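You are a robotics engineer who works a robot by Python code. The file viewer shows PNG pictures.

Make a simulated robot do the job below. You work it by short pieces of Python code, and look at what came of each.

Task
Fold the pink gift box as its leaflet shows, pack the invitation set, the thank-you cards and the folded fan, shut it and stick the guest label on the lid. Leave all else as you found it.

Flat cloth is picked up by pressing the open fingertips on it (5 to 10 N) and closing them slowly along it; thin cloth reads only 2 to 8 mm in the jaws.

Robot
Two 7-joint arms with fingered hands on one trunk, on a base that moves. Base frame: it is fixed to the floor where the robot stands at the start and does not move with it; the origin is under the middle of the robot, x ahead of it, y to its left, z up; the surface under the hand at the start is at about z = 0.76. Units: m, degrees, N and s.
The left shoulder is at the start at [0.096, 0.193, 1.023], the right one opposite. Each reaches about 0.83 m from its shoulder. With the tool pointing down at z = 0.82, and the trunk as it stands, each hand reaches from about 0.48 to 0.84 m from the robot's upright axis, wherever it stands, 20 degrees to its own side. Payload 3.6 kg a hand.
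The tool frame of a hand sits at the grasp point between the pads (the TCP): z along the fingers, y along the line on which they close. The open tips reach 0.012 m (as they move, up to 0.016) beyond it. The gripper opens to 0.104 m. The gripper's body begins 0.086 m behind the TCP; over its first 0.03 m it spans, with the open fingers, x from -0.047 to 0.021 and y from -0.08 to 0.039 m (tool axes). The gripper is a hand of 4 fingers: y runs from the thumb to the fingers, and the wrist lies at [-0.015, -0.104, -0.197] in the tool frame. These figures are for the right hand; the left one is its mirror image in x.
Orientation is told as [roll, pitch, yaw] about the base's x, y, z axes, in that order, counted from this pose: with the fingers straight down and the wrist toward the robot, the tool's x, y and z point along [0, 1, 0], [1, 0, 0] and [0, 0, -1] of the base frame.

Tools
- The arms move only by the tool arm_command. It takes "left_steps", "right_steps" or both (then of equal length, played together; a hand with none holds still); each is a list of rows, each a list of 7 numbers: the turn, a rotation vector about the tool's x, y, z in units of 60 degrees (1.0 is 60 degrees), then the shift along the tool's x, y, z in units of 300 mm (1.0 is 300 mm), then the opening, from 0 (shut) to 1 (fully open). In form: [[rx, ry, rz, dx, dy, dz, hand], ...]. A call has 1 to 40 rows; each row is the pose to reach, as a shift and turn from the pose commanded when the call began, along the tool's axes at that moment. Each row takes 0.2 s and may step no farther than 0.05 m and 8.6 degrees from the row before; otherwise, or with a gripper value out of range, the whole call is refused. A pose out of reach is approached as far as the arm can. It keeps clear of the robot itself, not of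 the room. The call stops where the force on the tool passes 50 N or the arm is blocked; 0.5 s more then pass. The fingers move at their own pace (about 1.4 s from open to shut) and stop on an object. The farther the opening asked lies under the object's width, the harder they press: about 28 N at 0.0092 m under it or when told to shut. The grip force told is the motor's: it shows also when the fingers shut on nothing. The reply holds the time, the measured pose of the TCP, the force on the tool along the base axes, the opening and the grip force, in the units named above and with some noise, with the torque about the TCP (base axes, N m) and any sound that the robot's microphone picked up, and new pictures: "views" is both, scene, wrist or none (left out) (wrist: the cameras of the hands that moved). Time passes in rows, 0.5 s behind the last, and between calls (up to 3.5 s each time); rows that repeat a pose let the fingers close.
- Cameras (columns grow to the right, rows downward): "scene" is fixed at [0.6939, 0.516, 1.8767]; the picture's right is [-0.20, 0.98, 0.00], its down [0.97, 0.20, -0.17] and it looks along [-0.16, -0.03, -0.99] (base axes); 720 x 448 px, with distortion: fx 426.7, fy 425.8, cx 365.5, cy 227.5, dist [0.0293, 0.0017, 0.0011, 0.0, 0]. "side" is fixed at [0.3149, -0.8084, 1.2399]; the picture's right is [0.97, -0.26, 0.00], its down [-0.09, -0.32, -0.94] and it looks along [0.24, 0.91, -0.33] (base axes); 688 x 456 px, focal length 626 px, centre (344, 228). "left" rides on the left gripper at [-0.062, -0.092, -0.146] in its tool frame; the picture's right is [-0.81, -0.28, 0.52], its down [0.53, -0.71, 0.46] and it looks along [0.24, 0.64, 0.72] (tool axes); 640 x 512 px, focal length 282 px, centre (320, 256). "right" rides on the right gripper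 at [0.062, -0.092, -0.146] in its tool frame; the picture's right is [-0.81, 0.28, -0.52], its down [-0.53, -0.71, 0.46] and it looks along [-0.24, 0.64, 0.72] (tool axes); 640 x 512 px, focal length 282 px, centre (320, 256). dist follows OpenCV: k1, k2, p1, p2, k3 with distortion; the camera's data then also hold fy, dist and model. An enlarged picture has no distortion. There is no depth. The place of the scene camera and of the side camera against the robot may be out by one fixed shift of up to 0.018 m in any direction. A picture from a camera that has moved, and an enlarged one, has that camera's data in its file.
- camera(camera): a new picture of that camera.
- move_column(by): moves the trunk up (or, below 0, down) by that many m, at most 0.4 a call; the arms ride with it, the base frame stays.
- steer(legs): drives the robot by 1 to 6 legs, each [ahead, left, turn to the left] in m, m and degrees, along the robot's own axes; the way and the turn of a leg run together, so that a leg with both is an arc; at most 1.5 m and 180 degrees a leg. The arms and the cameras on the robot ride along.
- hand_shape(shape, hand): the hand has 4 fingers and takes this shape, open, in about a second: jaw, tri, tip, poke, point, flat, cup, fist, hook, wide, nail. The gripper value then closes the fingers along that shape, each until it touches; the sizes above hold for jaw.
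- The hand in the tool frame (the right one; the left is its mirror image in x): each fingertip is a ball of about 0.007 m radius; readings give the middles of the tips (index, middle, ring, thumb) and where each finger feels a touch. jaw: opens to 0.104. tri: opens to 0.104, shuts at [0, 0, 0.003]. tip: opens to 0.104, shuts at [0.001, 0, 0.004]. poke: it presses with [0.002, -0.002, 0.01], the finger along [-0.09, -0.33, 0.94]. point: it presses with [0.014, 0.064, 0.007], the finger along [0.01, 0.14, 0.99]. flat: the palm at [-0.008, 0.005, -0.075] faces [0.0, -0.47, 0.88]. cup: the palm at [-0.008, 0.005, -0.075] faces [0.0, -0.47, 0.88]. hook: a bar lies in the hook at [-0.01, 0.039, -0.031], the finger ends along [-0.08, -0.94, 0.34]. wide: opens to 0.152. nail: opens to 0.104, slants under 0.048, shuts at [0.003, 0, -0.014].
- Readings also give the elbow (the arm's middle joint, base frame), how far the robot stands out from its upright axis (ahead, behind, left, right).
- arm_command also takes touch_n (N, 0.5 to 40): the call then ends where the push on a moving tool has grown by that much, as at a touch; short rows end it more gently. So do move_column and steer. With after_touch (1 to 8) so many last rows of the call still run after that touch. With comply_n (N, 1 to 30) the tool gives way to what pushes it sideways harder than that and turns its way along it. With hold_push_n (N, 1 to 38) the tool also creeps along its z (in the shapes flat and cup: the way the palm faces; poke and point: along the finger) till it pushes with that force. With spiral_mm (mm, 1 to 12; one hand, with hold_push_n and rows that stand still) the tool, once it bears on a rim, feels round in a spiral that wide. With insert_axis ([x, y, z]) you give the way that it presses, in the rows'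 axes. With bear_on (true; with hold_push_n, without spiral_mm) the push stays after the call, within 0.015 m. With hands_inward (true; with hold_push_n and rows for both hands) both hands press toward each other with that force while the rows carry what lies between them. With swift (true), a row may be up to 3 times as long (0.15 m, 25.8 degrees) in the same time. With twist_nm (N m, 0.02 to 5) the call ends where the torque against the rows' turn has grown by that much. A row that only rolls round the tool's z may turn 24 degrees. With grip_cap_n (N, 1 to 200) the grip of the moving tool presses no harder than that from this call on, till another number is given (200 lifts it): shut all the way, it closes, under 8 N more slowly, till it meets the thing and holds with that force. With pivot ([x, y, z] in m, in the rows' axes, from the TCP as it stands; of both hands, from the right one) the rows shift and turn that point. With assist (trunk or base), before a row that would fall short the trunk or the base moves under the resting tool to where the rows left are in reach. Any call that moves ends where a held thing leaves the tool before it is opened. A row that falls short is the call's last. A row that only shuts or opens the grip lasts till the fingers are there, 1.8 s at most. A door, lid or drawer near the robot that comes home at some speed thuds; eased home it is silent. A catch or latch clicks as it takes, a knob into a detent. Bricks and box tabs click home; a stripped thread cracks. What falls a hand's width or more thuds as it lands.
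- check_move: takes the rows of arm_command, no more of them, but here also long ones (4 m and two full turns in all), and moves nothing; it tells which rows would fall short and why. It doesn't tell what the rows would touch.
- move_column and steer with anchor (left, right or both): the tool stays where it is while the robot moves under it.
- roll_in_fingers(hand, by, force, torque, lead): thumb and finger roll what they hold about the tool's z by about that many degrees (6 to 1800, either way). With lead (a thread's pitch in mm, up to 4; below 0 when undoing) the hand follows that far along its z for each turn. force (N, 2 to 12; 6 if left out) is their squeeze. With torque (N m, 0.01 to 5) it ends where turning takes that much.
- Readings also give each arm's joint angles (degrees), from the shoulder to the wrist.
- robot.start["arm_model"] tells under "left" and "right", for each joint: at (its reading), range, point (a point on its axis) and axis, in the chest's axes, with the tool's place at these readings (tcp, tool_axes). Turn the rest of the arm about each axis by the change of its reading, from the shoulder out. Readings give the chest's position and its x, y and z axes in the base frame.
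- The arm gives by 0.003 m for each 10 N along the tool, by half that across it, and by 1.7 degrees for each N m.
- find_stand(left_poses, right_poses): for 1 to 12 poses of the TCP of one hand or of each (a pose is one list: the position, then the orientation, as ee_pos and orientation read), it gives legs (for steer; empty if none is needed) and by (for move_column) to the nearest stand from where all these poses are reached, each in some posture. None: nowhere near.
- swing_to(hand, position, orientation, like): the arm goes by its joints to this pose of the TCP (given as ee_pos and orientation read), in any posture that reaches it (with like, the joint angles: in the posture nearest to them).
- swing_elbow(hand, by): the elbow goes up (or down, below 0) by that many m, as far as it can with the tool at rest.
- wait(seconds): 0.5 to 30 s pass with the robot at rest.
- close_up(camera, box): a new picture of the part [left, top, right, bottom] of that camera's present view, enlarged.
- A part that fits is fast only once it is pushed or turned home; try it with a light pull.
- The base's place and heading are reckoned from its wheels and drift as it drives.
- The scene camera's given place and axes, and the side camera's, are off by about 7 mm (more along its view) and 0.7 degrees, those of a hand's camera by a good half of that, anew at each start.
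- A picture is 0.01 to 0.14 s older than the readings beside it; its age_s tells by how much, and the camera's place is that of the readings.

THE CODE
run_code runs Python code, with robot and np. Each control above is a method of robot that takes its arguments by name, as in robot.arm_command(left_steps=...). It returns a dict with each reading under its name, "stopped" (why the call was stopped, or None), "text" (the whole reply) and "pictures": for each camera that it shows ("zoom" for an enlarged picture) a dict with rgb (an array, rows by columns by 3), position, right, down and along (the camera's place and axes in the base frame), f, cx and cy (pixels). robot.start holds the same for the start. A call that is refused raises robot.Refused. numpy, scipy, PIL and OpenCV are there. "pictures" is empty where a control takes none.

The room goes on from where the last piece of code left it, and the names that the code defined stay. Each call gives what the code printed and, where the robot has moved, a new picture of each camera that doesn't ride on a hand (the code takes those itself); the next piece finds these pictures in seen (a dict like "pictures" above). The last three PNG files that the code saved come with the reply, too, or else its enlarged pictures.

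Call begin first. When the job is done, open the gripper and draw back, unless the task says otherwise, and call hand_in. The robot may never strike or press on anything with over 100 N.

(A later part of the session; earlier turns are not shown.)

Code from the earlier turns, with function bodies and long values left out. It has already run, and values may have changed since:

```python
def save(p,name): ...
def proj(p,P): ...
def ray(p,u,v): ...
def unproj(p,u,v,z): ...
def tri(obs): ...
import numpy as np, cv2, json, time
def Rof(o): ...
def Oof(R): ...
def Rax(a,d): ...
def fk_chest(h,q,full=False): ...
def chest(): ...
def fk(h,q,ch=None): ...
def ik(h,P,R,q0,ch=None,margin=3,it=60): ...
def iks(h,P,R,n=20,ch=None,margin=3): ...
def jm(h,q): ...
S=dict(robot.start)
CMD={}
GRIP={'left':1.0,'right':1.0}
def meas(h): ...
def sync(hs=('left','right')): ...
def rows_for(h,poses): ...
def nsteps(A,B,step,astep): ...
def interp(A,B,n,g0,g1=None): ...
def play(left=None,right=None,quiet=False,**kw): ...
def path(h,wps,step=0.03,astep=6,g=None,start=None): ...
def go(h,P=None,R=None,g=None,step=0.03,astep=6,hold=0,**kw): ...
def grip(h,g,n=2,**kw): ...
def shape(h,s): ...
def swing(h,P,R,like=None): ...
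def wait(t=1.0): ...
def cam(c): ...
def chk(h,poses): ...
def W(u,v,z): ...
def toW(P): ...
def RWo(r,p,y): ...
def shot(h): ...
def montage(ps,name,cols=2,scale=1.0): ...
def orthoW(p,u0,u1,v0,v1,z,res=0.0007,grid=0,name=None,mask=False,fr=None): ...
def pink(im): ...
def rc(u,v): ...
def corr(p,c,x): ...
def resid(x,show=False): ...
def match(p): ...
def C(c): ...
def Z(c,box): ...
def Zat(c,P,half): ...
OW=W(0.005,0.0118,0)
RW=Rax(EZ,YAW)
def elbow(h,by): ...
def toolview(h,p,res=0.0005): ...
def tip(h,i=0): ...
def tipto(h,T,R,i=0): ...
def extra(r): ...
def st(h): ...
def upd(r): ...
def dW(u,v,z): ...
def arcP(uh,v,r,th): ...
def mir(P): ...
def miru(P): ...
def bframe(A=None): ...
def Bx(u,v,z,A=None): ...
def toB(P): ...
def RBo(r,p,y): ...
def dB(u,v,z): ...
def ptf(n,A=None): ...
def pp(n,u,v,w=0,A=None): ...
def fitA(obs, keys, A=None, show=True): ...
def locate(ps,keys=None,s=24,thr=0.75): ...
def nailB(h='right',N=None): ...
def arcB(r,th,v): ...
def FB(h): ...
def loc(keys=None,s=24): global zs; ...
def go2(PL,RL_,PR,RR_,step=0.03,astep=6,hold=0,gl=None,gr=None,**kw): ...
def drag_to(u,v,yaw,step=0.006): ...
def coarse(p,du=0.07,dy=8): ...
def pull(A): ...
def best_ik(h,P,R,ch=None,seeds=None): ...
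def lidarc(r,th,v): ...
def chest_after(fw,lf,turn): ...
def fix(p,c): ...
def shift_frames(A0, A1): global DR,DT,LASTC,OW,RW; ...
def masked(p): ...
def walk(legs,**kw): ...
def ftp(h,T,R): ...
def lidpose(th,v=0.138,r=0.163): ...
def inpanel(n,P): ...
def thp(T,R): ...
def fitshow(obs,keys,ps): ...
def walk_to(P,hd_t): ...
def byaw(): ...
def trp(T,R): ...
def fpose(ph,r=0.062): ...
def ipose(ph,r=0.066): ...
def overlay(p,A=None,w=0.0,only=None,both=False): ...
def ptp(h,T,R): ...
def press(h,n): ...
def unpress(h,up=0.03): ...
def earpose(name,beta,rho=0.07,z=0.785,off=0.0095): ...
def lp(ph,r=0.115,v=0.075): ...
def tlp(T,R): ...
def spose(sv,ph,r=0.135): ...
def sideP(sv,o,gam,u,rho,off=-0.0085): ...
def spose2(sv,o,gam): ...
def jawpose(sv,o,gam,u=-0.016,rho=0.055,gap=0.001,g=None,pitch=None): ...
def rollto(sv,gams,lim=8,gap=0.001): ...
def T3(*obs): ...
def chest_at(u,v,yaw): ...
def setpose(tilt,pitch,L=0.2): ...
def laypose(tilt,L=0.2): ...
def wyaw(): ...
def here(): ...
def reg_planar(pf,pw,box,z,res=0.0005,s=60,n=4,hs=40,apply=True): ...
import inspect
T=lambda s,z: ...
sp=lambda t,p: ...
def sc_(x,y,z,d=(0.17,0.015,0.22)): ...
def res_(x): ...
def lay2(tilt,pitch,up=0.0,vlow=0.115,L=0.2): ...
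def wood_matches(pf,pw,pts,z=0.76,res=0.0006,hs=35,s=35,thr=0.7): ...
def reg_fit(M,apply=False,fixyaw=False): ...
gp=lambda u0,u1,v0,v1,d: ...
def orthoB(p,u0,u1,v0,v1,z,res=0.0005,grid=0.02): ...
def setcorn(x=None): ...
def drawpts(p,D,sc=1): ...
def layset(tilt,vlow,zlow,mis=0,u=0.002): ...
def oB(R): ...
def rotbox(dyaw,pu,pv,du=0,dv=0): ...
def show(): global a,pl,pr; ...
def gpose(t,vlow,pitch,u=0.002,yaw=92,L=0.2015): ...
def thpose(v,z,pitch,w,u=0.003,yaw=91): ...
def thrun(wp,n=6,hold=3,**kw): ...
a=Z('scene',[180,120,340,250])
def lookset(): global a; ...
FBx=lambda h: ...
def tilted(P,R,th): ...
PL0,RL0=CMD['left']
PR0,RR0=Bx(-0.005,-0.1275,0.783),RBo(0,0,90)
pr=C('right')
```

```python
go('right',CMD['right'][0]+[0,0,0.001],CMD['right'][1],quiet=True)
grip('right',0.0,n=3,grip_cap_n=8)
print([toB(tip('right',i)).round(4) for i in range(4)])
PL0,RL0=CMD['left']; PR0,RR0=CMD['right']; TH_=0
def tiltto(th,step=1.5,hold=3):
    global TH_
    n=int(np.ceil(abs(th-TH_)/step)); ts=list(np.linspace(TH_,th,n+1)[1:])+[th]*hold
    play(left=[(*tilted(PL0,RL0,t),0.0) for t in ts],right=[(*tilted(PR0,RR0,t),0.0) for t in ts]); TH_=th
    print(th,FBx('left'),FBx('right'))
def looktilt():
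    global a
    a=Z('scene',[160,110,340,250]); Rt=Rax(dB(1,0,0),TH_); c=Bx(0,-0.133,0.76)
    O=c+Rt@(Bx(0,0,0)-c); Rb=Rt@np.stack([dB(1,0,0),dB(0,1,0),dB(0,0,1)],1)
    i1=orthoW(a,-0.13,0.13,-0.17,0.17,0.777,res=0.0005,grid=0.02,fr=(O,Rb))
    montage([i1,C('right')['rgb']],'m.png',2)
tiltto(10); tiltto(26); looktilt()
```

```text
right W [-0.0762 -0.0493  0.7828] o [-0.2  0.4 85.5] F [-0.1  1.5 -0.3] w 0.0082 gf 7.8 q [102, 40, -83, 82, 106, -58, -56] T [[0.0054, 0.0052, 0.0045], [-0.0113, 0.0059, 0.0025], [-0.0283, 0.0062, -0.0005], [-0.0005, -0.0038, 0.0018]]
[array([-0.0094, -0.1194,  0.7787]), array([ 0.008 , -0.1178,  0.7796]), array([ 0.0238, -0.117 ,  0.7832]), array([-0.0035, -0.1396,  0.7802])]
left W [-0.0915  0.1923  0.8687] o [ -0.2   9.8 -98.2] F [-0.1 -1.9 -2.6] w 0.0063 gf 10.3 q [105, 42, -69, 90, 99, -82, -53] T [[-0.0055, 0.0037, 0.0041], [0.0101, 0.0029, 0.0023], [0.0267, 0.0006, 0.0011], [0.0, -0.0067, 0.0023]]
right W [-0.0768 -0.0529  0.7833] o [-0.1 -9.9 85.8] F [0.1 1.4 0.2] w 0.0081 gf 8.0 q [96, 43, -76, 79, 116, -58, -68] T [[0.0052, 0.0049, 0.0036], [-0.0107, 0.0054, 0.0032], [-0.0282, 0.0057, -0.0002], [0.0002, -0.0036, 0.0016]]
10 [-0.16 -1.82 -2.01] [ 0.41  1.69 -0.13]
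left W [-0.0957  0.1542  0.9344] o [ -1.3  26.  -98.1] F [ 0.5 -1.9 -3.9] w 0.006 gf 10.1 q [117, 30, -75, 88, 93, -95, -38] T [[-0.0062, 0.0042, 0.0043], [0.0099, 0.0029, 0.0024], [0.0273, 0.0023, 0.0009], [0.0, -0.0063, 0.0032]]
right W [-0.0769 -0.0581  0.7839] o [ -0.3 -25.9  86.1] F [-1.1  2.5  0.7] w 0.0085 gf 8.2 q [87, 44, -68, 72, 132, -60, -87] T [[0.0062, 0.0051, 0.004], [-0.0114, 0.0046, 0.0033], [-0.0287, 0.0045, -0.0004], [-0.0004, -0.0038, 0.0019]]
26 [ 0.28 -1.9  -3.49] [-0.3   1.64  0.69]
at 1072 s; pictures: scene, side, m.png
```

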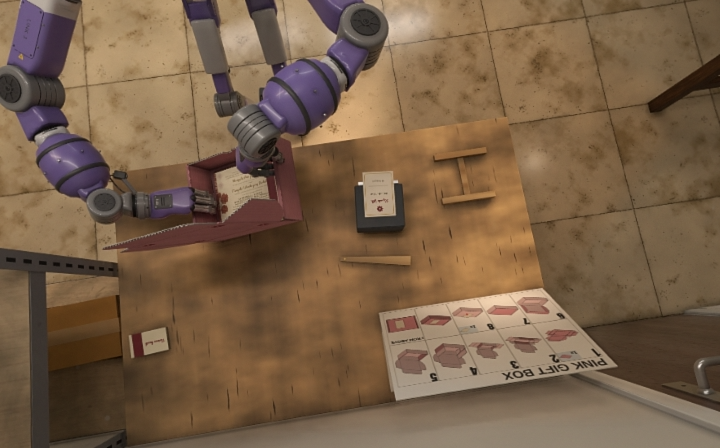

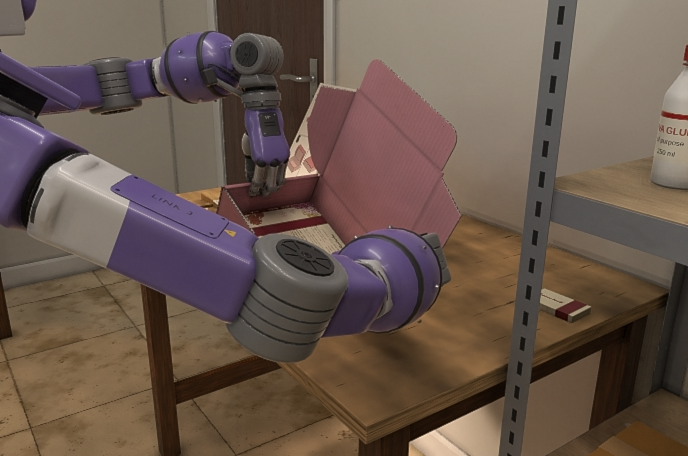

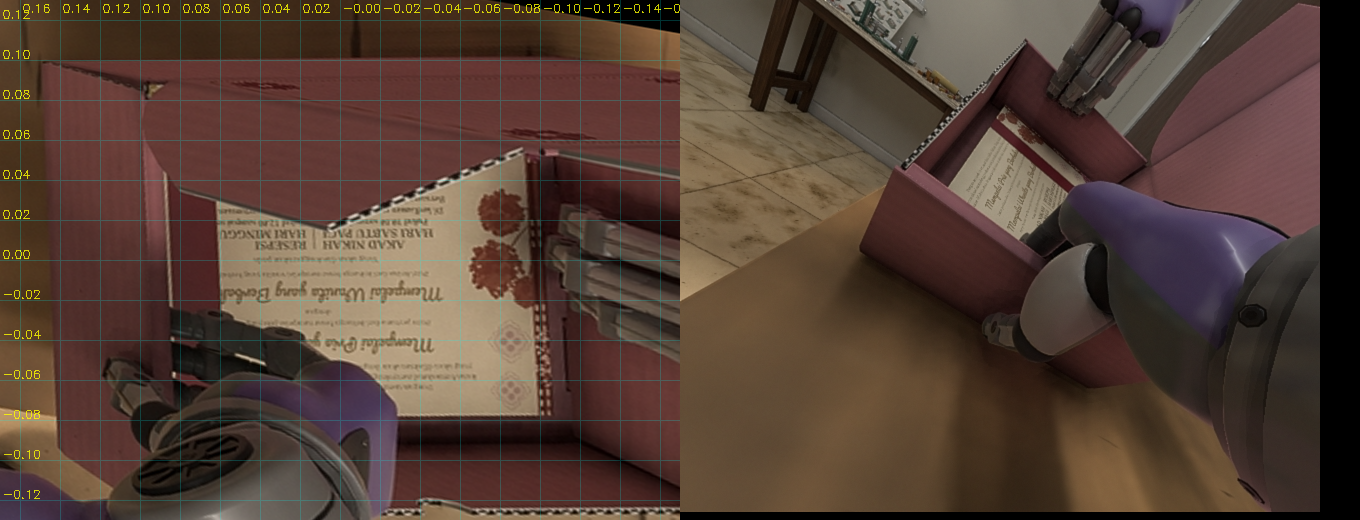

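```python
tiltto(33,step=1.0); looktilt(); print(toW(S['right_elbow']))
```

```text
left W [-0.0972  0.1291  0.9573] o [ -1.9  32.8 -98.6] F [ 0.4 -1.  -2.9] w 0.006 gf 10.2 q [122, 23, -77, 84, 92, -100, -34] T [[-0.0072, 0.0042, 0.0035], [0.0106, 0.0028, 0.0026], [0.0268, 0.0002, 0.0011], [0.0001, -0.0055, 0.0036]]
right W [-0.0782 -0.0619  0.7825] o [ -0.2 -32.9  85.8] F [0.3 1.7 1.9] w 0.0073 gf 7.7 q [83, 42, -63, 67, 138, -64, -94] T [[0.0059, 0.0047, 0.0039], [-0.0105, 0.0111, 0.0047], [-0.0277, 0.0055, -0.0004], [-0.0005, -0.0034, 0.0022]]
33 [-0.23 -0.81 -2.6 ] [0.25 2.2  1.08]
[-0.3507 -0.3227  0.9629]
at 1075 s; pictures: scene, side, m.png
```

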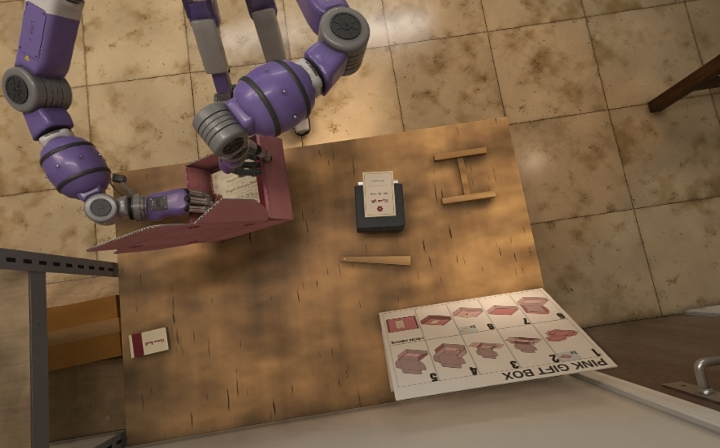

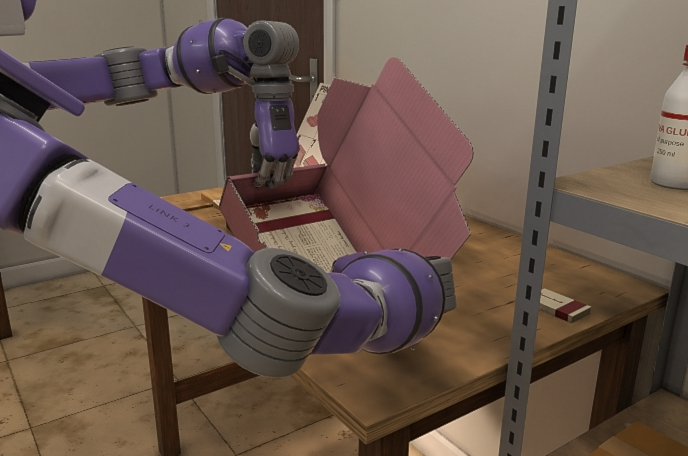

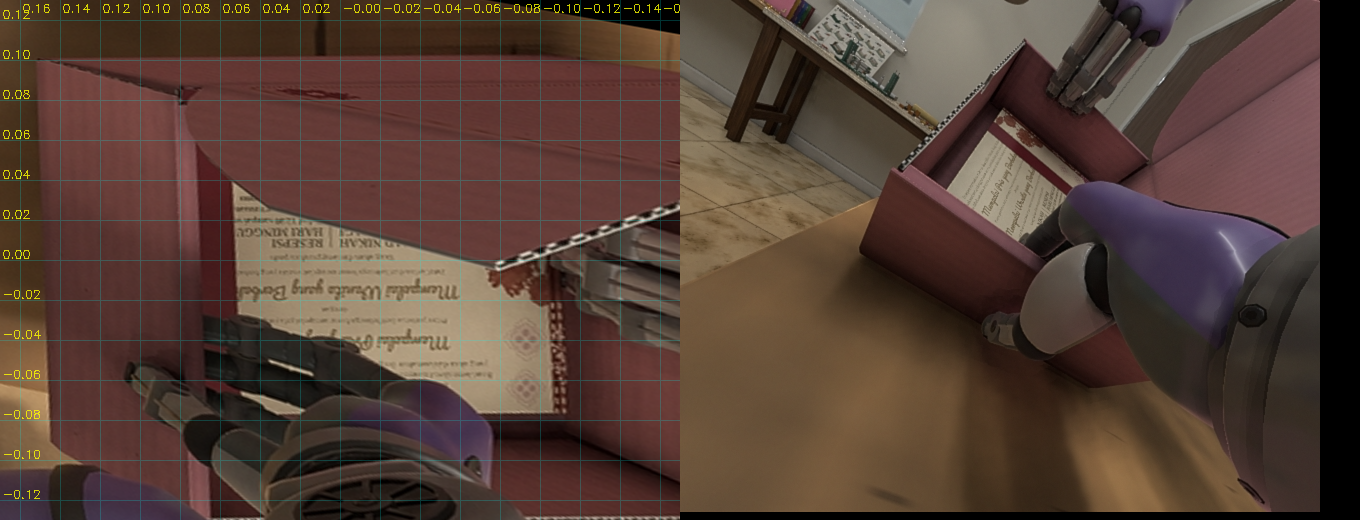

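```python
tiltto(3,step=1.5,hold=0); tiltto(0,step=0.6)
grip('right',0.125,n=3)
P,R=CMD['right']
go('right',P+[0,0,0.015],R,step=0.004,touch_n=3)
go('right',P+[0,0,0.075],R,g=0.2,step=0.01)
go('right',Bx(-0.05,-0.17,0.93),RBo(0,-5,55),g=0.5,grip_cap_n=200)
a=Z('scene',[180,120,340,250]); pr=C('right'); 
i1=orthoB(a,-0.13,0.13,-0.17,0.17,0.7755,res=0.0004); i2=orthoB(masked(pr),-0.13,0.13,-0.17,0.17,0.7755,res=0.0004)
i3=orthoB(a,-0.13,0.13,-0.17,0.17,0.836,res=0.0004)
montage([i1,i2,i3,pr['rgb']],'m.png',2)
```

```text
left W [-0.0908  0.2045  0.8401] o [  0.    2.9 -97.8] F [-0.3 -3.  -2. ] w 0.0054 gf 10.4 q [99, 45, -67, 87, 103, -77, -61] T [[-0.0065, 0.0044, 0.004], [0.0108, 0.0023, 0.0031], [0.0282, 0.0021, -0.0006], [0.0004, -0.0063, 0.0028]]
right W [-0.0781 -0.0502  0.7844] o [ 0.  -3.3 85.8] F [0.  3.3 0.3] w 0.0068 gf 7.5 q [100, 41, -81, 81, 110, -58, -61] T [[0.0059, 0.0047, 0.0034], [-0.0116, 0.0096, 0.0049], [-0.0268, 0.0053, -0.0001], [0.001, -0.0045, 0.0028]]
3 [-0.23 -0.81 -2.6 ] [0.25 2.2  1.08]
left W [-0.0916  0.2078  0.8284] o [  0.1   0.1 -97.9] F [ 0.3 -0.3 -2. ] w 0.0054 gf 10.1 q [96, 46, -66, 86, 105, -76, -64] T [[-0.0058, 0.0038, 0.0045], [0.0117, 0.0033, 0.003], [0.0271, 0.0017, -0.0002], [0.0, -0.0058, 0.0028]]
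right W [-0.0766 -0.0475  0.7825] o [-0.1 -0.3 85.9] F [-0.   1.9  0.8] w 0.0073 gf 8.7 q [102, 40, -82, 82, 107, -59, -57] T [[0.0054, 0.005, 0.0043], [-0.0121, 0.0106, 0.0063], None, [0.0006, -0.0047, 0.003]]
0 [ 0.38 -0.97 -1.16] [-0.23  1.64  1.36]
right W [-0.0767 -0.0479  0.7827] o [ 0.  -0.1 85.8] F [-0.2 -1.9 -0.2] w 0.0115 gf 0.1 q [102, 40, -82, 82, 107, -59, -57] T [[0.0057, 0.0166, 0.007], [-0.0095, 0.0178, 0.0075], None, None]
right W [-0.0758 -0.0491  0.7979] o [-0.1 -0.2 86. ] F [-0.5  0.6  0.1] w 0.0143 gf 0.1 q [105, 41, -84, 82, 108, -59, -56] T None
right W [-0.0757 -0.0483  0.858 ] o [-0.1 -0.2 86. ] F [-0.8 -0.5  0. ] w 0.0215 gf 0.2 q [110, 42, -81, 86, 109, -64, -51] T None
right W [-0.123  -0.0904  0.9303] o [-0.1 -5.1 50.4] F [0.  0.1 0.6] w 0.0515 gf 0.1 q [116, 64, -81, 118, 88, -52, 1] T None
at 1087 s; pictures: scene, side, m.png
```

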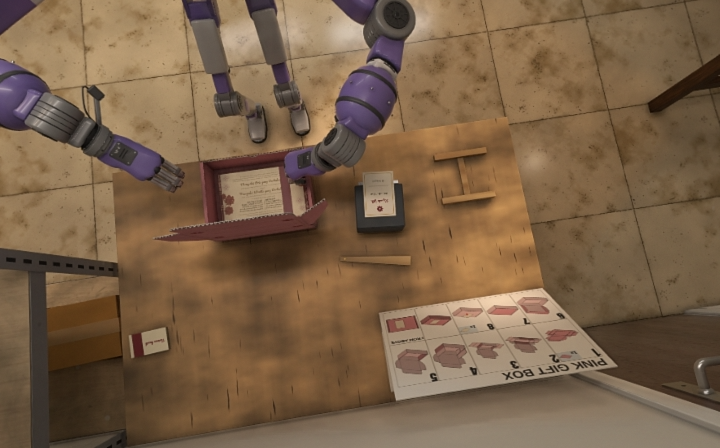

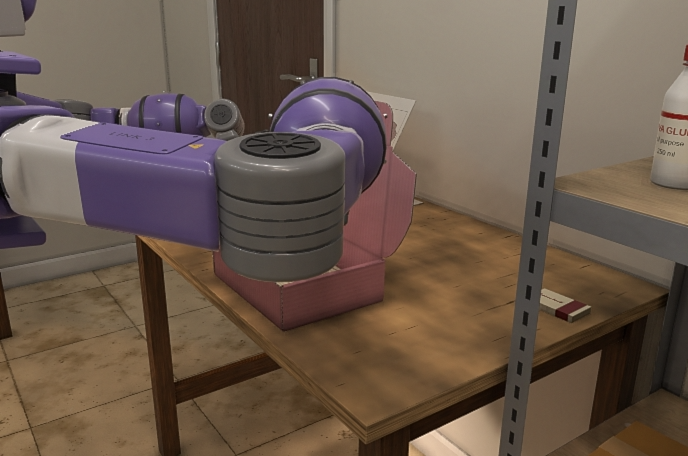

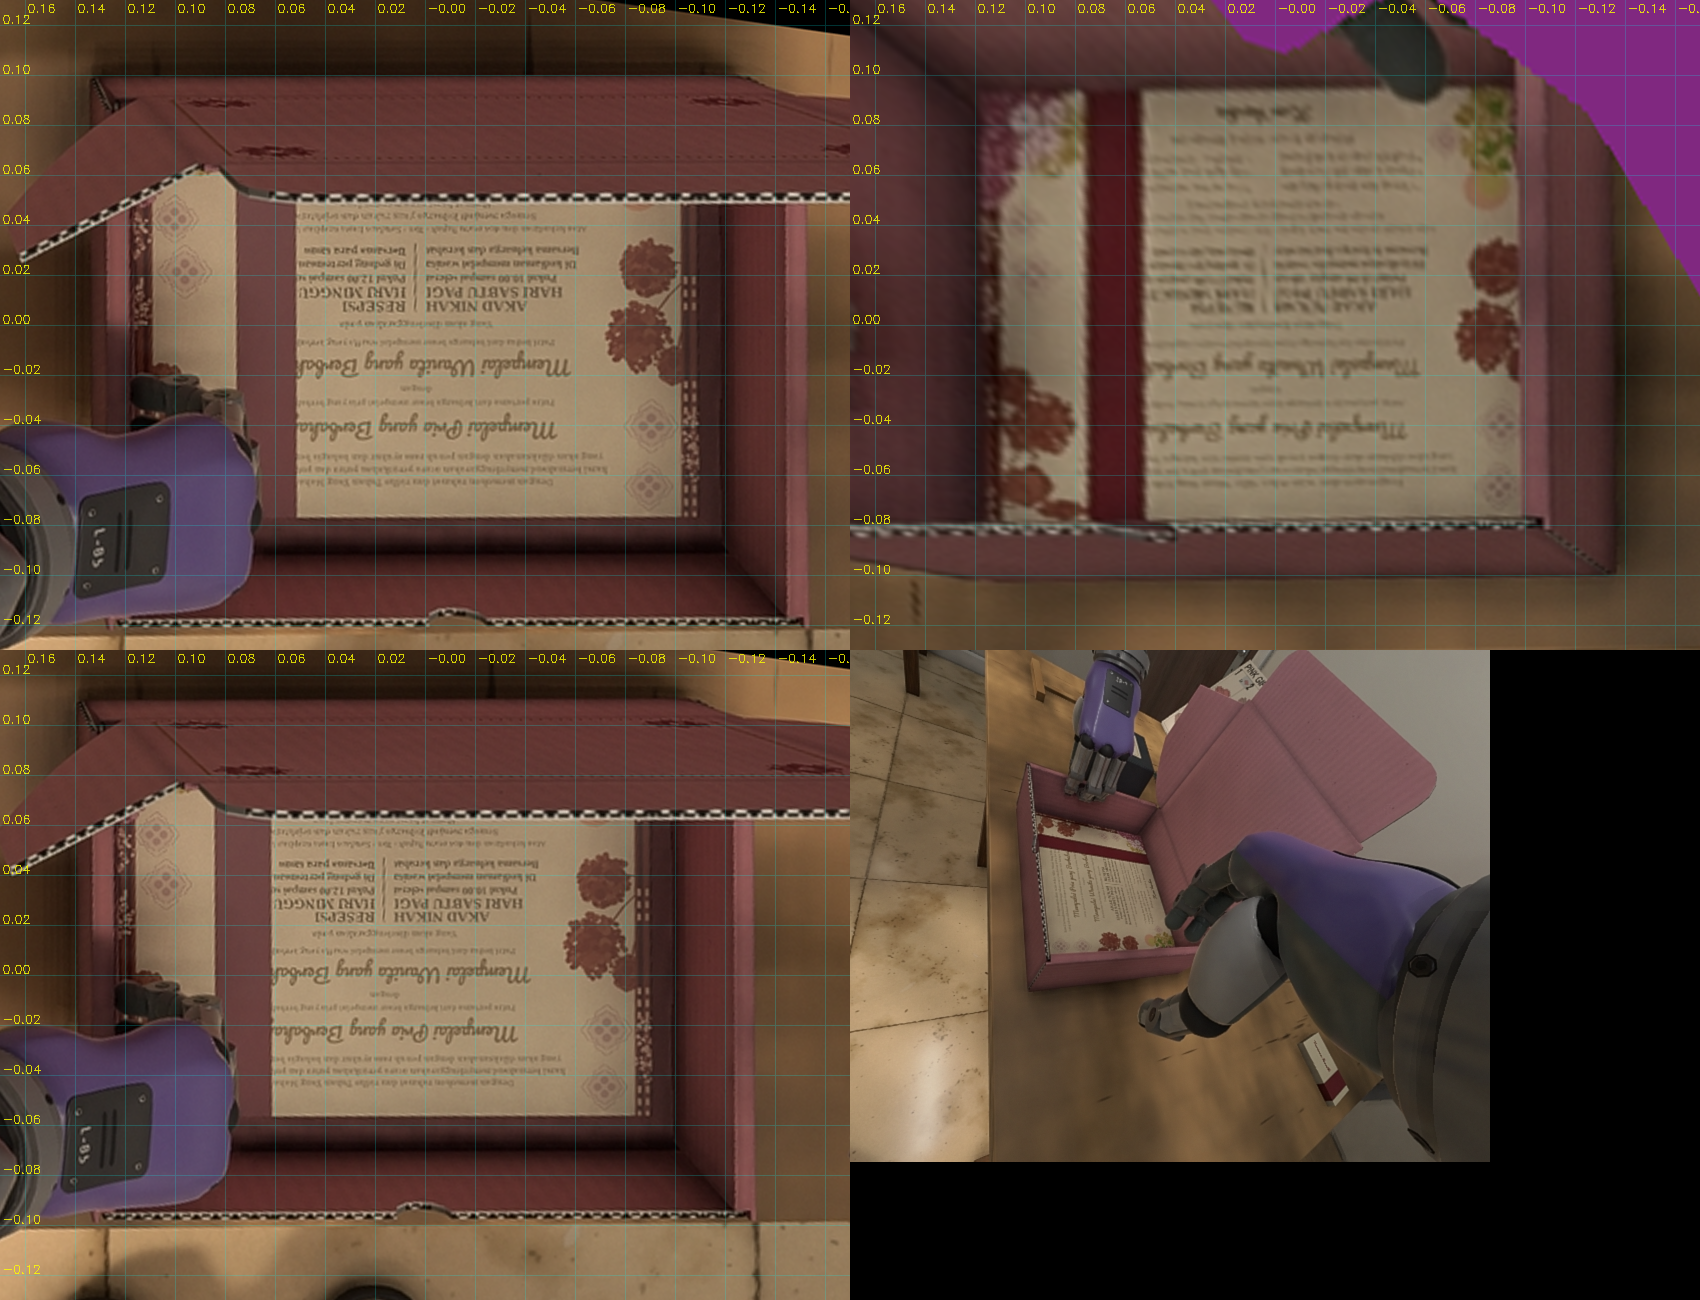

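```python
grip('left',0.25,n=3,grip_cap_n=200)
P,R=CMD['left']; go('left',P+[0,0,0.07],R)
go('left',W(-0.10,0.30,0.96),RWo(0,-10,-35),g=0.5)
c1=Zat('scene',W(0.238,-0.263,0.77),45); c2=Zat('side',W(0.238,-0.263,0.77),60)
f1=Zat('scene',W(0.16,0.33,0.77),50); pl=C('left')
i1=orthoW(c1,0.16,0.32,-0.36,-0.17,0.775,res=0.0003,grid=0.02); i2=orthoW(c2,0.16,0.32,-0.36,-0.17,0.775,res=0.0003,grid=0.02)
i3=orthoW(f1,0.08,0.24,0.22,0.46,0.772,res=0.00035,grid=0.02)
montage([i1,i2,i3,f1['rgb'],c2['rgb'],pl['rgb']],'m.png',2)
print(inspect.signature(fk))
```

```text
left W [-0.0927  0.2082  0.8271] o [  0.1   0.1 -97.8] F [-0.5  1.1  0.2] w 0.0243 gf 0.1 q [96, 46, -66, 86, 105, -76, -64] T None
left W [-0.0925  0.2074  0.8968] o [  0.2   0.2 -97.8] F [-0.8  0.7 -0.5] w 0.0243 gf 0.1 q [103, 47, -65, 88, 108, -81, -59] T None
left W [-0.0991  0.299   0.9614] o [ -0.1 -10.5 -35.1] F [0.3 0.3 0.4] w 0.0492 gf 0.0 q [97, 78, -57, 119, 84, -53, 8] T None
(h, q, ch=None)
at 1092 s; pictures: scene, side, m.png
```

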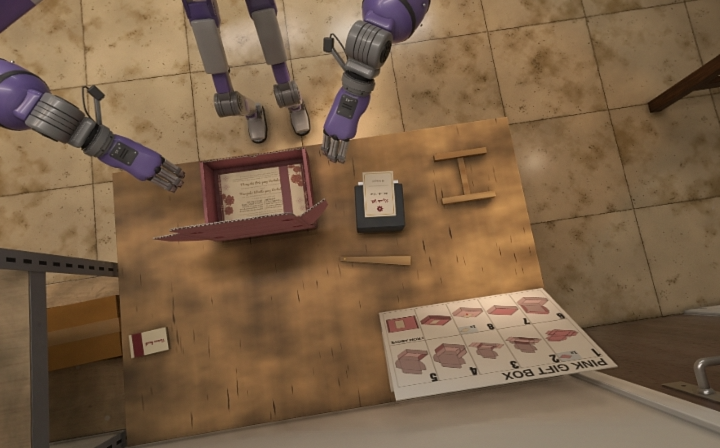

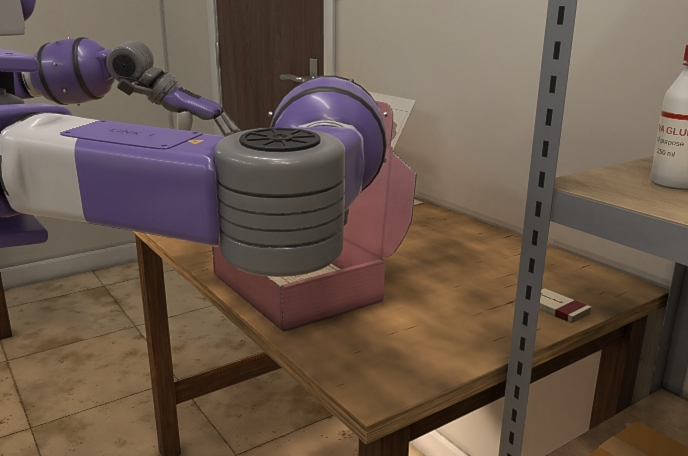

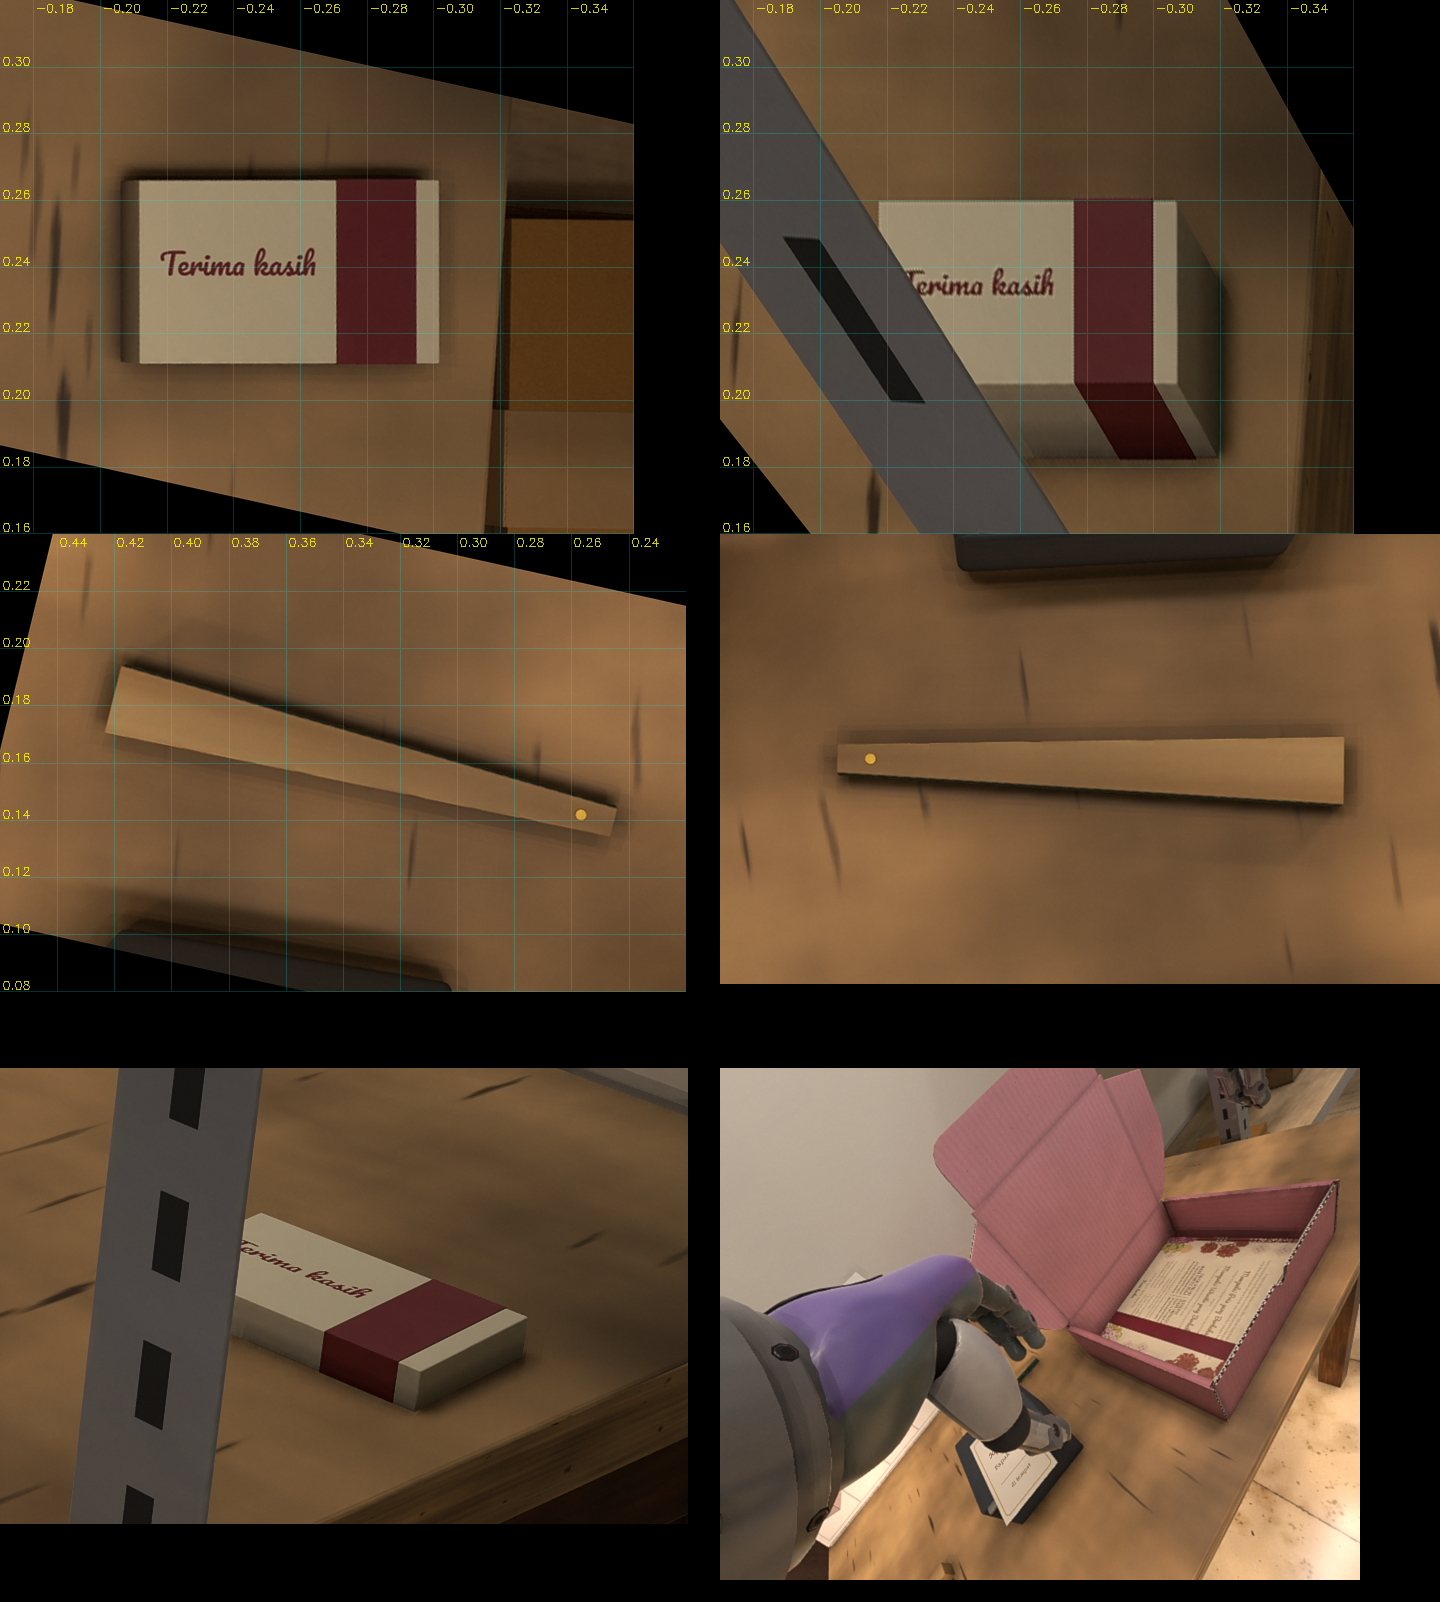

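```python
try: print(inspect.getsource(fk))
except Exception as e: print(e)
M=robot.start['arm_model']['right']; print({k:np.round(v,3).tolist() for k,v in M.items()})
print(S['chest position'],S['chest axes'],S['right_elbow'],S['right_joint angles'])
```

```text
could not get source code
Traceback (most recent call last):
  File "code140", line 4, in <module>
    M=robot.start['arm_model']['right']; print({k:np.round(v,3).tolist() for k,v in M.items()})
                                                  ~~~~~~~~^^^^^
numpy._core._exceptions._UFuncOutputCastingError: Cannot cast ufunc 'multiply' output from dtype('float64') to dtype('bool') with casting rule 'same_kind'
at 1092 s; pictures: none, as the robot has not moved
```

```python
def armpts(h,q,ch=None):
    M=robot.start['arm_model'][h]
    if ch is None: ch=(np.array(S['chest position']),np.array(S['chest axes']).T)
    Rc=np.eye(3); t=np.zeros(3); pts=[]
    for i in range(7):
        p=np.array(M['point'][i]); pts.append(Rc@p+t)
        Ri=Rax(np.array(M['axis'][i]),q[i]-M['at'][i]); t=t+Rc@(p-Ri@p); Rc=Rc@Ri
    pts.append(Rc@np.array(M['tcp'])+t)
    return np.array([ch[0]+ch[1]@p for p in pts])
A_=armpts('right',S['right_joint angles']); print(np.array([toW(p) for p in A_]).round(3),toW(S['right_elbow']),toW(meas('right')[0]))
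def clear(h,q,ch):
    A_=np.array([toW(p) for p in armpts(h,q,ch)]); 
    seg=np.concatenate([np.linspace(A_[i],A_[i+1],12) for i in range(7)])
    dpost=np.hypot(np.maximum(0,np.maximum(0.02-seg[:,0],seg[:,0]-0.06)),np.maximum(0,seg[:,1]+0.317)).min()
    lid=np.array([toW(Bx(0.10,v,z)) for v in np.linspace(-0.184,0.18,20) for z in np.linspace(0.84,1.03,10)]+[toW(Bx(0.11,v,1.09)) for v in np.linspace(-0.115,0.115,10)])
    dl=np.linalg.norm(seg[:,None]-lid[None],axis=2).min()
    return round(dpost,3),round(dl,3),A_[3].round(2),A_[5].round(2)
for (u,v,yw) in [(-0.56,0.0,-5),(-0.52,0.0,-5),(-0.52,0.05,-5),(-0.52,0.0,10),(-0.50,0.04,-10),(-0.55,-0.03,15)]:
    ch=chest_at(u,v,yw)
    for o in [(0,-3,0),(0,-3,-10),(-12,-3,0),(-12,-3,-8)]:
        P=W(0.2385,-0.258,0.773); R=RWo(*o)
        q=best_ik('right',P,R,ch,seeds=[[120,20,-90,40,50,-50,40],[100,20,-70,40,40,-50,20]])
        print((u,v,yw),o,None if q is None else (np.round(q).astype(int).tolist(),clear('right',q,ch)))
```

```text
[[-0.543 -0.057  1.111]
 [-0.545 -0.125  1.111]
 [-0.507 -0.21   1.107]
 [-0.392 -0.398  1.1  ]
 [-0.311 -0.345  1.106]
 [-0.189 -0.192  1.117]
 [-0.166 -0.164  1.076]
 [-0.124 -0.089  0.93 ]] [-0.3902 -0.3965  1.1027] [-0.1234 -0.0899  0.93  ]
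(-0.56, 0.0, -5) (0, -3, 0) None
(-0.56, 0.0, -5) (0, -3, -10) None
(-0.56, 0.0, -5) (-12, -3, 0) None
(-0.56, 0.0, -5) (-12, -3, -8) None
(-0.52, 0.0, -5) (0, -3, 0) None
(-0.52, 0.0, -5) (0, -3, -10) ([107, 6, -81, 11, 69, -38, 16], (np.float64(0.064), np.float64(0.141), array([-0.16, -0.23,  1.03]), array([ 0.12, -0.25,  0.96])))
(-0.52, 0.0, -5) (-12, -3, 0) ([107, 5, -87, 15, 64, -38, 12], (np.float64(0.077), np.float64(0.127), array([-0.16, -0.22,  1.03]), array([ 0.12, -0.23,  0.96])))
(-0.52, 0.0, -5) (-12, -3, -8) None
(-0.52, 0.05, -5) (0, -3, 0) None
(-0.52, 0.05, -5) (0, -3, -10) None
(-0.52, 0.05, -5) (-12, -3, 0) None
(-0.52, 0.05, -5) (-12, -3, -8) None
(-0.52, 0.0, 10) (0, -3, 0) ([105, 45, -88, 53, 68, -38, 29], (np.float64(0.012), np.float64(0.184), array([-0.15, -0.33,  1.04]), array([ 0.12, -0.27,  0.96])))
(-0.52, 0.0, 10) (0, -3, -10) ([93, 42, -62, 55, 44, -51, 39], (np.float64(0.028), np.float64(0.166), array([-0.16, -0.32,  1.  ]), array([ 0.12, -0.25,  0.96])))
(-0.52, 0.0, 10) (-12, -3, 0) ([95, 41, -67, 56, 40, -52, 31], (np.float64(0.04), np.float64(0.149), array([-0.15, -0.31,  1.01]), array([ 0.12, -0.23,  0.96])))
(-0.52, 0.0, 10) (-12, -3, -8) ([96, 38, -67, 54, 36, -57, 40], (np.float64(0.051), np.float64(0.137), array([-0.14, -0.3 ,  1.01]), array([ 0.13, -0.22,  0.96])))
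(-0.5, 0.04, -10) (0, -3, 0) None
(-0.5, 0.04, -10) (0, -3, -10) None
(-0.5, 0.04, -10) (-12, -3, 0) ([107, 2, -86, 11, 68, -37, 4], (np.float64(0.087), np.float64(0.118), array([-0.16, -0.2 ,  1.03]), array([ 0.12, -0.23,  0.96])))
(-0.5, 0.04, -10) (-12, -3, -8) None
(-0.55, -0.03, 15) (0, -3, 0) ([105, 45, -88, 46, 70, -37, 27], (np.float64(0.014), np.float64(0.183), array([-0.15, -0.33,  1.04]), array([ 0.12, -0.27,  0.96])))
(-0.55, -0.03, 15) (0, -3, -10) ([106, 43, -89, 48, 59, -42, 46], (np.float64(0.025), np.float64(0.167), array([-0.15, -0.32,  1.04]), array([ 0.12, -0.25,  0.96])))
(-0.55, -0.03, 15) (-12, -3, 0) ([96, 40, -66, 49, 41, -51, 30], (np.float64(0.043), np.float64(0.148), array([-0.15, -0.31,  1.01]), array([ 0.12, -0.23,  0.96])))
(-0.55, -0.03, 15) (-12, -3, -8) ([97, 37, -67, 47, 37, -55, 39], (np.float64(0.055), np.float64(0.135), array([-0.15, -0.29,  1.01]), array([ 0.13, -0.22,  0.96])))
at 1092 s; pictures: none, as the robot has not moved
```

```python
sc=C('scene')
for px in [(258,143),(302,136)]: print('toe',toW(unproj(sc,*px,0.03)).round(3))
go('right',W(-0.22,-0.22,0.95),RWo(0,-5,75))
pr=C('right'); sd2=C('side')
def vortho(p,v,u0=-0.85,u1=-0.1,z0=0.0,z1=1.3,res=0.002):
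    us=np.arange(u0,u1,res); zs=np.arange(z1,z0,-res); Zz,U=np.meshgrid(zs,us,indexing='ij')
    P=OW+np.stack([U.ravel(),np.full(U.size,v),Zz.ravel()],1)@RW.T
    uv=proj(p,P).astype(np.float32); uv[((P-p['position'])@p['along'])<0.02]=-10
    im=np.ascontiguousarray(cv2.remap(np.asarray(p['rgb']),uv[:,0].reshape(U.shape),uv[:,1].reshape(U.shape),cv2.INTER_LINEAR))
    for g in np.arange(-0.8,u1,0.1):
        c=int((g-u0)/res); cv2.line(im,(c,0),(c,im.shape[0]),(0,200,200),1); cv2.putText(im,'%.1f'%g,(c+2,12),0,0.4,(255,255,0),1)
    for g in np.arange(0.1,z1,0.1):
        r=int((z1-g)/res); cv2.putText(im,'%.1f'%g,(2,r),0,0.4,(255,255,0),1)
    return im
pl=C('left')
go('left',W(-0.22,0.36,0.93),RWo(0,0,-100)); pl=C('left')
montage([pr['rgb'],pl['rgb'],vortho(pr,0.0),vortho(pl,0.12)],'m.png',2)
```

```text
toe [-0.524 -0.035  0.03 ]
toe [-0.514  0.164  0.03 ]
right W [-0.2199 -0.2215  0.952 ] o [-0.2 -5.1 75. ] F [-0.3 -0.2  0.8] w 0.0515 gf 0.1 q [112, 87, -74, 114, 125, -69, -55] T None
left W [-0.2172  0.3572  0.9306] o [   0.4   -0.3 -100. ] F [-0.1 -0.3  0. ] w 0.0492 gf 0.0 q [93, 81, -56, 108, 123, -85, -73] T None
at 1097 s; pictures: scene, side, m.png
```

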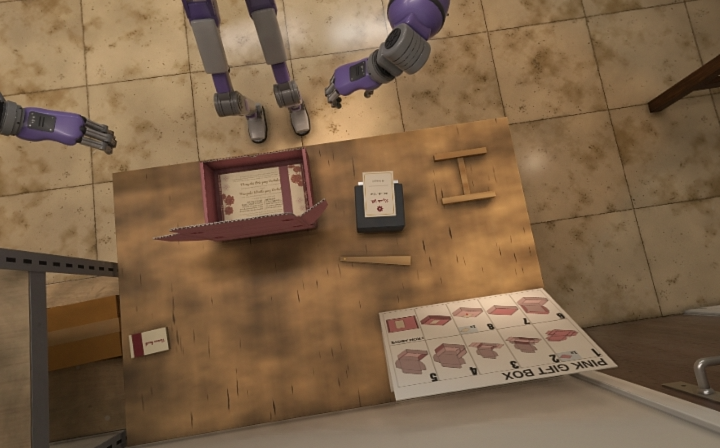

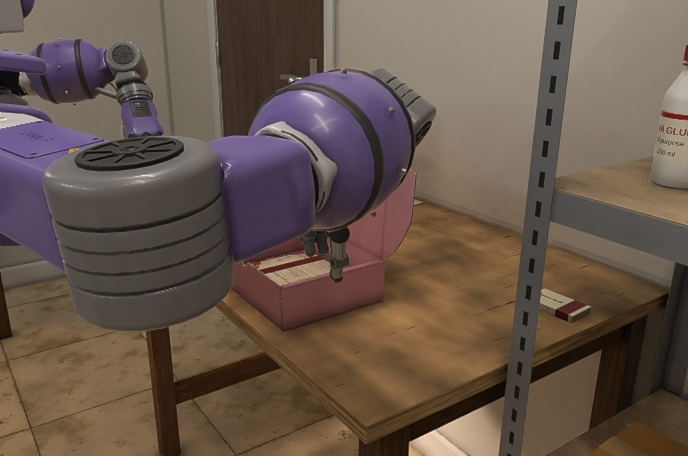

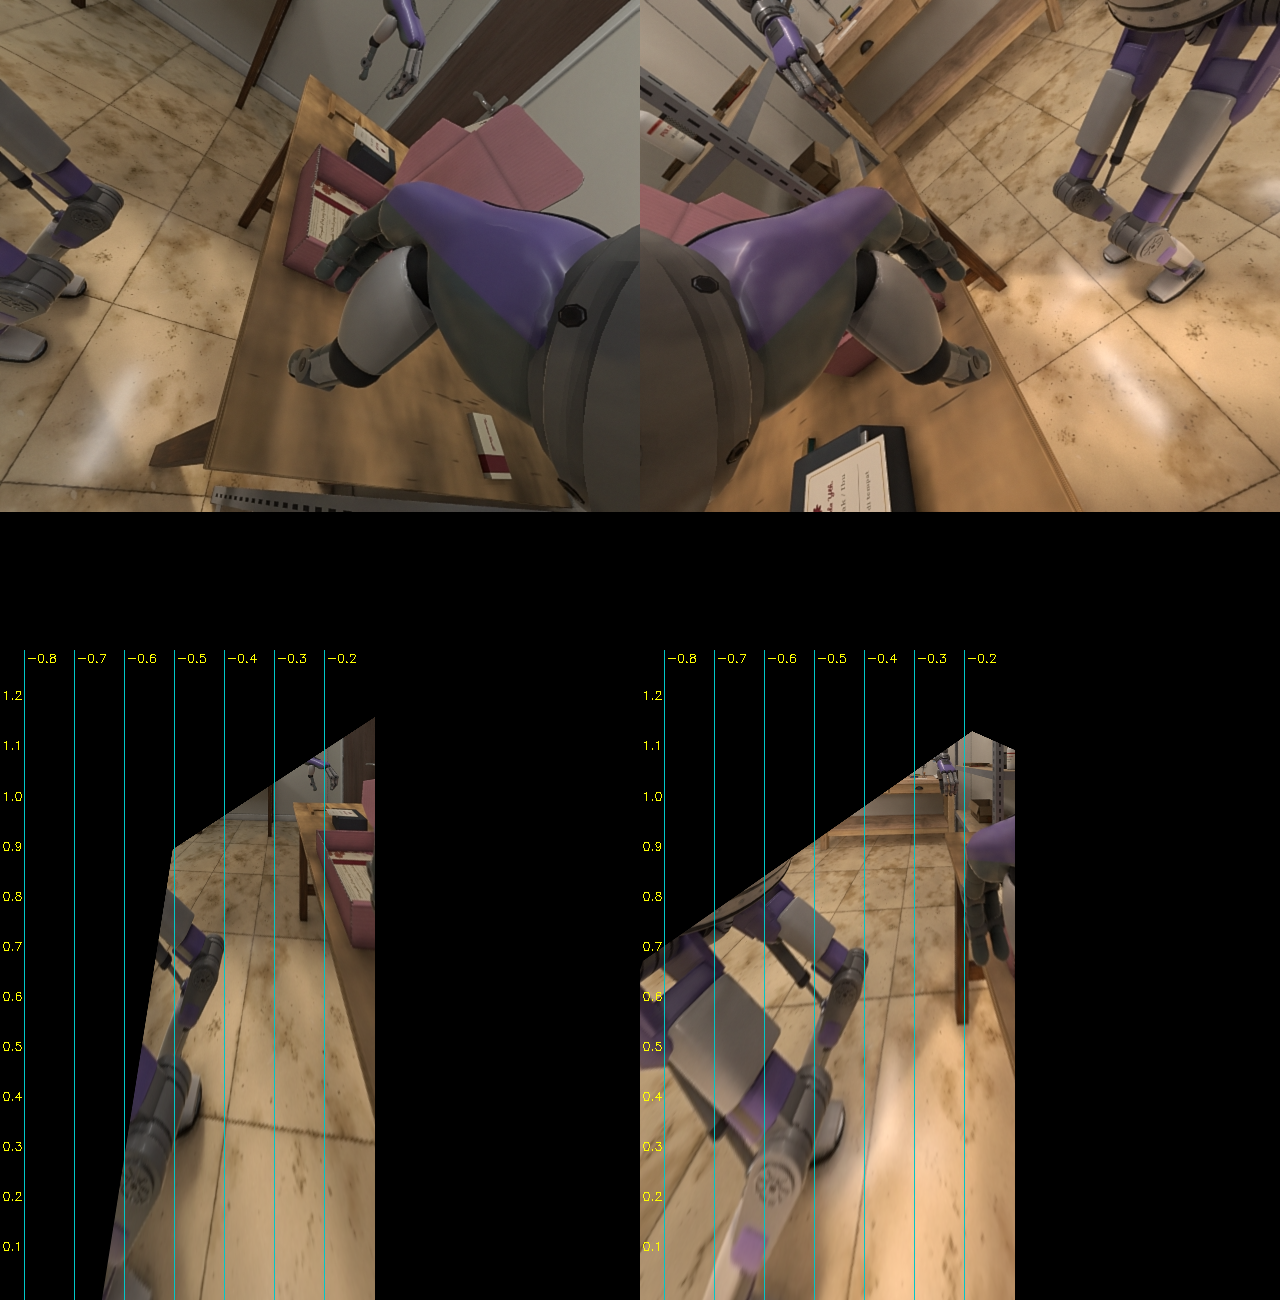

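```python
for (u,v,yw) in [(-0.48,0.04,-5),(-0.46,0.06,-5),(-0.47,0.08,0),(-0.45,0.10,-5)]:
    ch=chest_at(u,v,yw)
    for o in [(-12,-3,-6)]:
        P=W(0.2385,-0.253,0.773); R=RWo(*o)
        for seed in ([120,20,-100,40,60,-50,40],[100,20,-70,40,40,-50,20],[85,20,-35,40,10,-50,20]):
            q,e=ik('right',P,R,seed,ch)
            print((u,v,yw),o,round(e,4),np.round(q).astype(int).tolist(),clear('right',q,ch))
print(np.round(RW.T@RWo(-12,-3,-6),2))
```

```text
(-0.48, 0.04, -5) (-12, -3, -6) 0.0001 [112, 24, -104, 49, 56, -44, 45] (np.float64(0.058), np.float64(0.133), array([-0.14, -0.28,  1.06]), array([ 0.13, -0.21,  0.96]))
(-0.48, 0.04, -5) (-12, -3, -6) 0.0 [98, 23, -70, 49, 36, -53, 32] (np.float64(0.064), np.float64(0.13), array([-0.15, -0.28,  1.01]), array([ 0.13, -0.21,  0.96]))
(-0.48, 0.04, -5) (-12, -3, -6) 0.0 [87, 15, -35, 49, 14, -60, 17] (np.float64(0.083), np.float64(0.119), array([-0.16, -0.24,  0.96]), array([ 0.13, -0.21,  0.96]))
(-0.46, 0.06, -5) (-12, -3, -6) 0.0 [113, 30, -105, 58, 53, -45, 48] (np.float64(0.052), np.float64(0.136), array([-0.13, -0.29,  1.06]), array([ 0.13, -0.21,  0.96]))
(-0.46, 0.06, -5) (-12, -3, -6) 0.0002 [97, 29, -69, 58, 36, -55, 34] (np.float64(0.059), np.float64(0.133), array([-0.15, -0.29,  1.  ]), array([ 0.13, -0.21,  0.96]))
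(-0.46, 0.06, -5) (-12, -3, -6) 0.0 [83, 20, -34, 58, 16, -62, 17] (np.float64(0.081), np.float64(0.12), array([-0.16, -0.25,  0.95]), array([ 0.13, -0.21,  0.96]))
(-0.47, 0.08, 0) (-12, -3, -6) 0.0001 [113, 38, -105, 59, 54, -43, 47] (np.float64(0.058), np.float64(0.133), array([-0.14, -0.28,  1.07]), array([ 0.13, -0.21,  0.96]))
(-0.47, 0.08, 0) (-12, -3, -6) 0.0 [95, 37, -68, 59, 38, -53, 33] (np.float64(0.063), np.float64(0.131), array([-0.15, -0.28,  1.01]), array([ 0.13, -0.21,  0.96]))
(-0.47, 0.08, 0) (-12, -3, -6) 0.0 [81, 27, -31, 59, 19, -61, 15] (np.float64(0.084), np.float64(0.118), array([-0.16, -0.24,  0.95]), array([ 0.13, -0.21,  0.96]))
(-0.45, 0.1, -5) (-12, -3, -6) 0.0001 [113, 35, -104, 59, 54, -42, 45] (np.float64(0.061), np.float64(0.131), array([-0.14, -0.28,  1.06]), array([ 0.13, -0.21,  0.96]))
(-0.45, 0.1, -5) (-12, -3, -6) 0.0 [96, 34, -68, 59, 38, -53, 31] (np.float64(0.067), np.float64(0.129), array([-0.15, -0.27,  1.  ]), array([ 0.13, -0.21,  0.96]))
(-0.45, 0.1, -5) (-12, -3, -6) 0.0 [82, 24, -33, 59, 19, -61, 13] (np.float64(0.088), np.float64(0.115), array([-0.16, -0.23,  0.95]), array([ 0.13, -0.21,  0.96]))
[[ 0.11  0.99  0.03]
 [ 0.97 -0.1  -0.21]
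 [-0.21  0.05 -0.98]]
at 1097 s; pictures: none, as the robot has not moved
```

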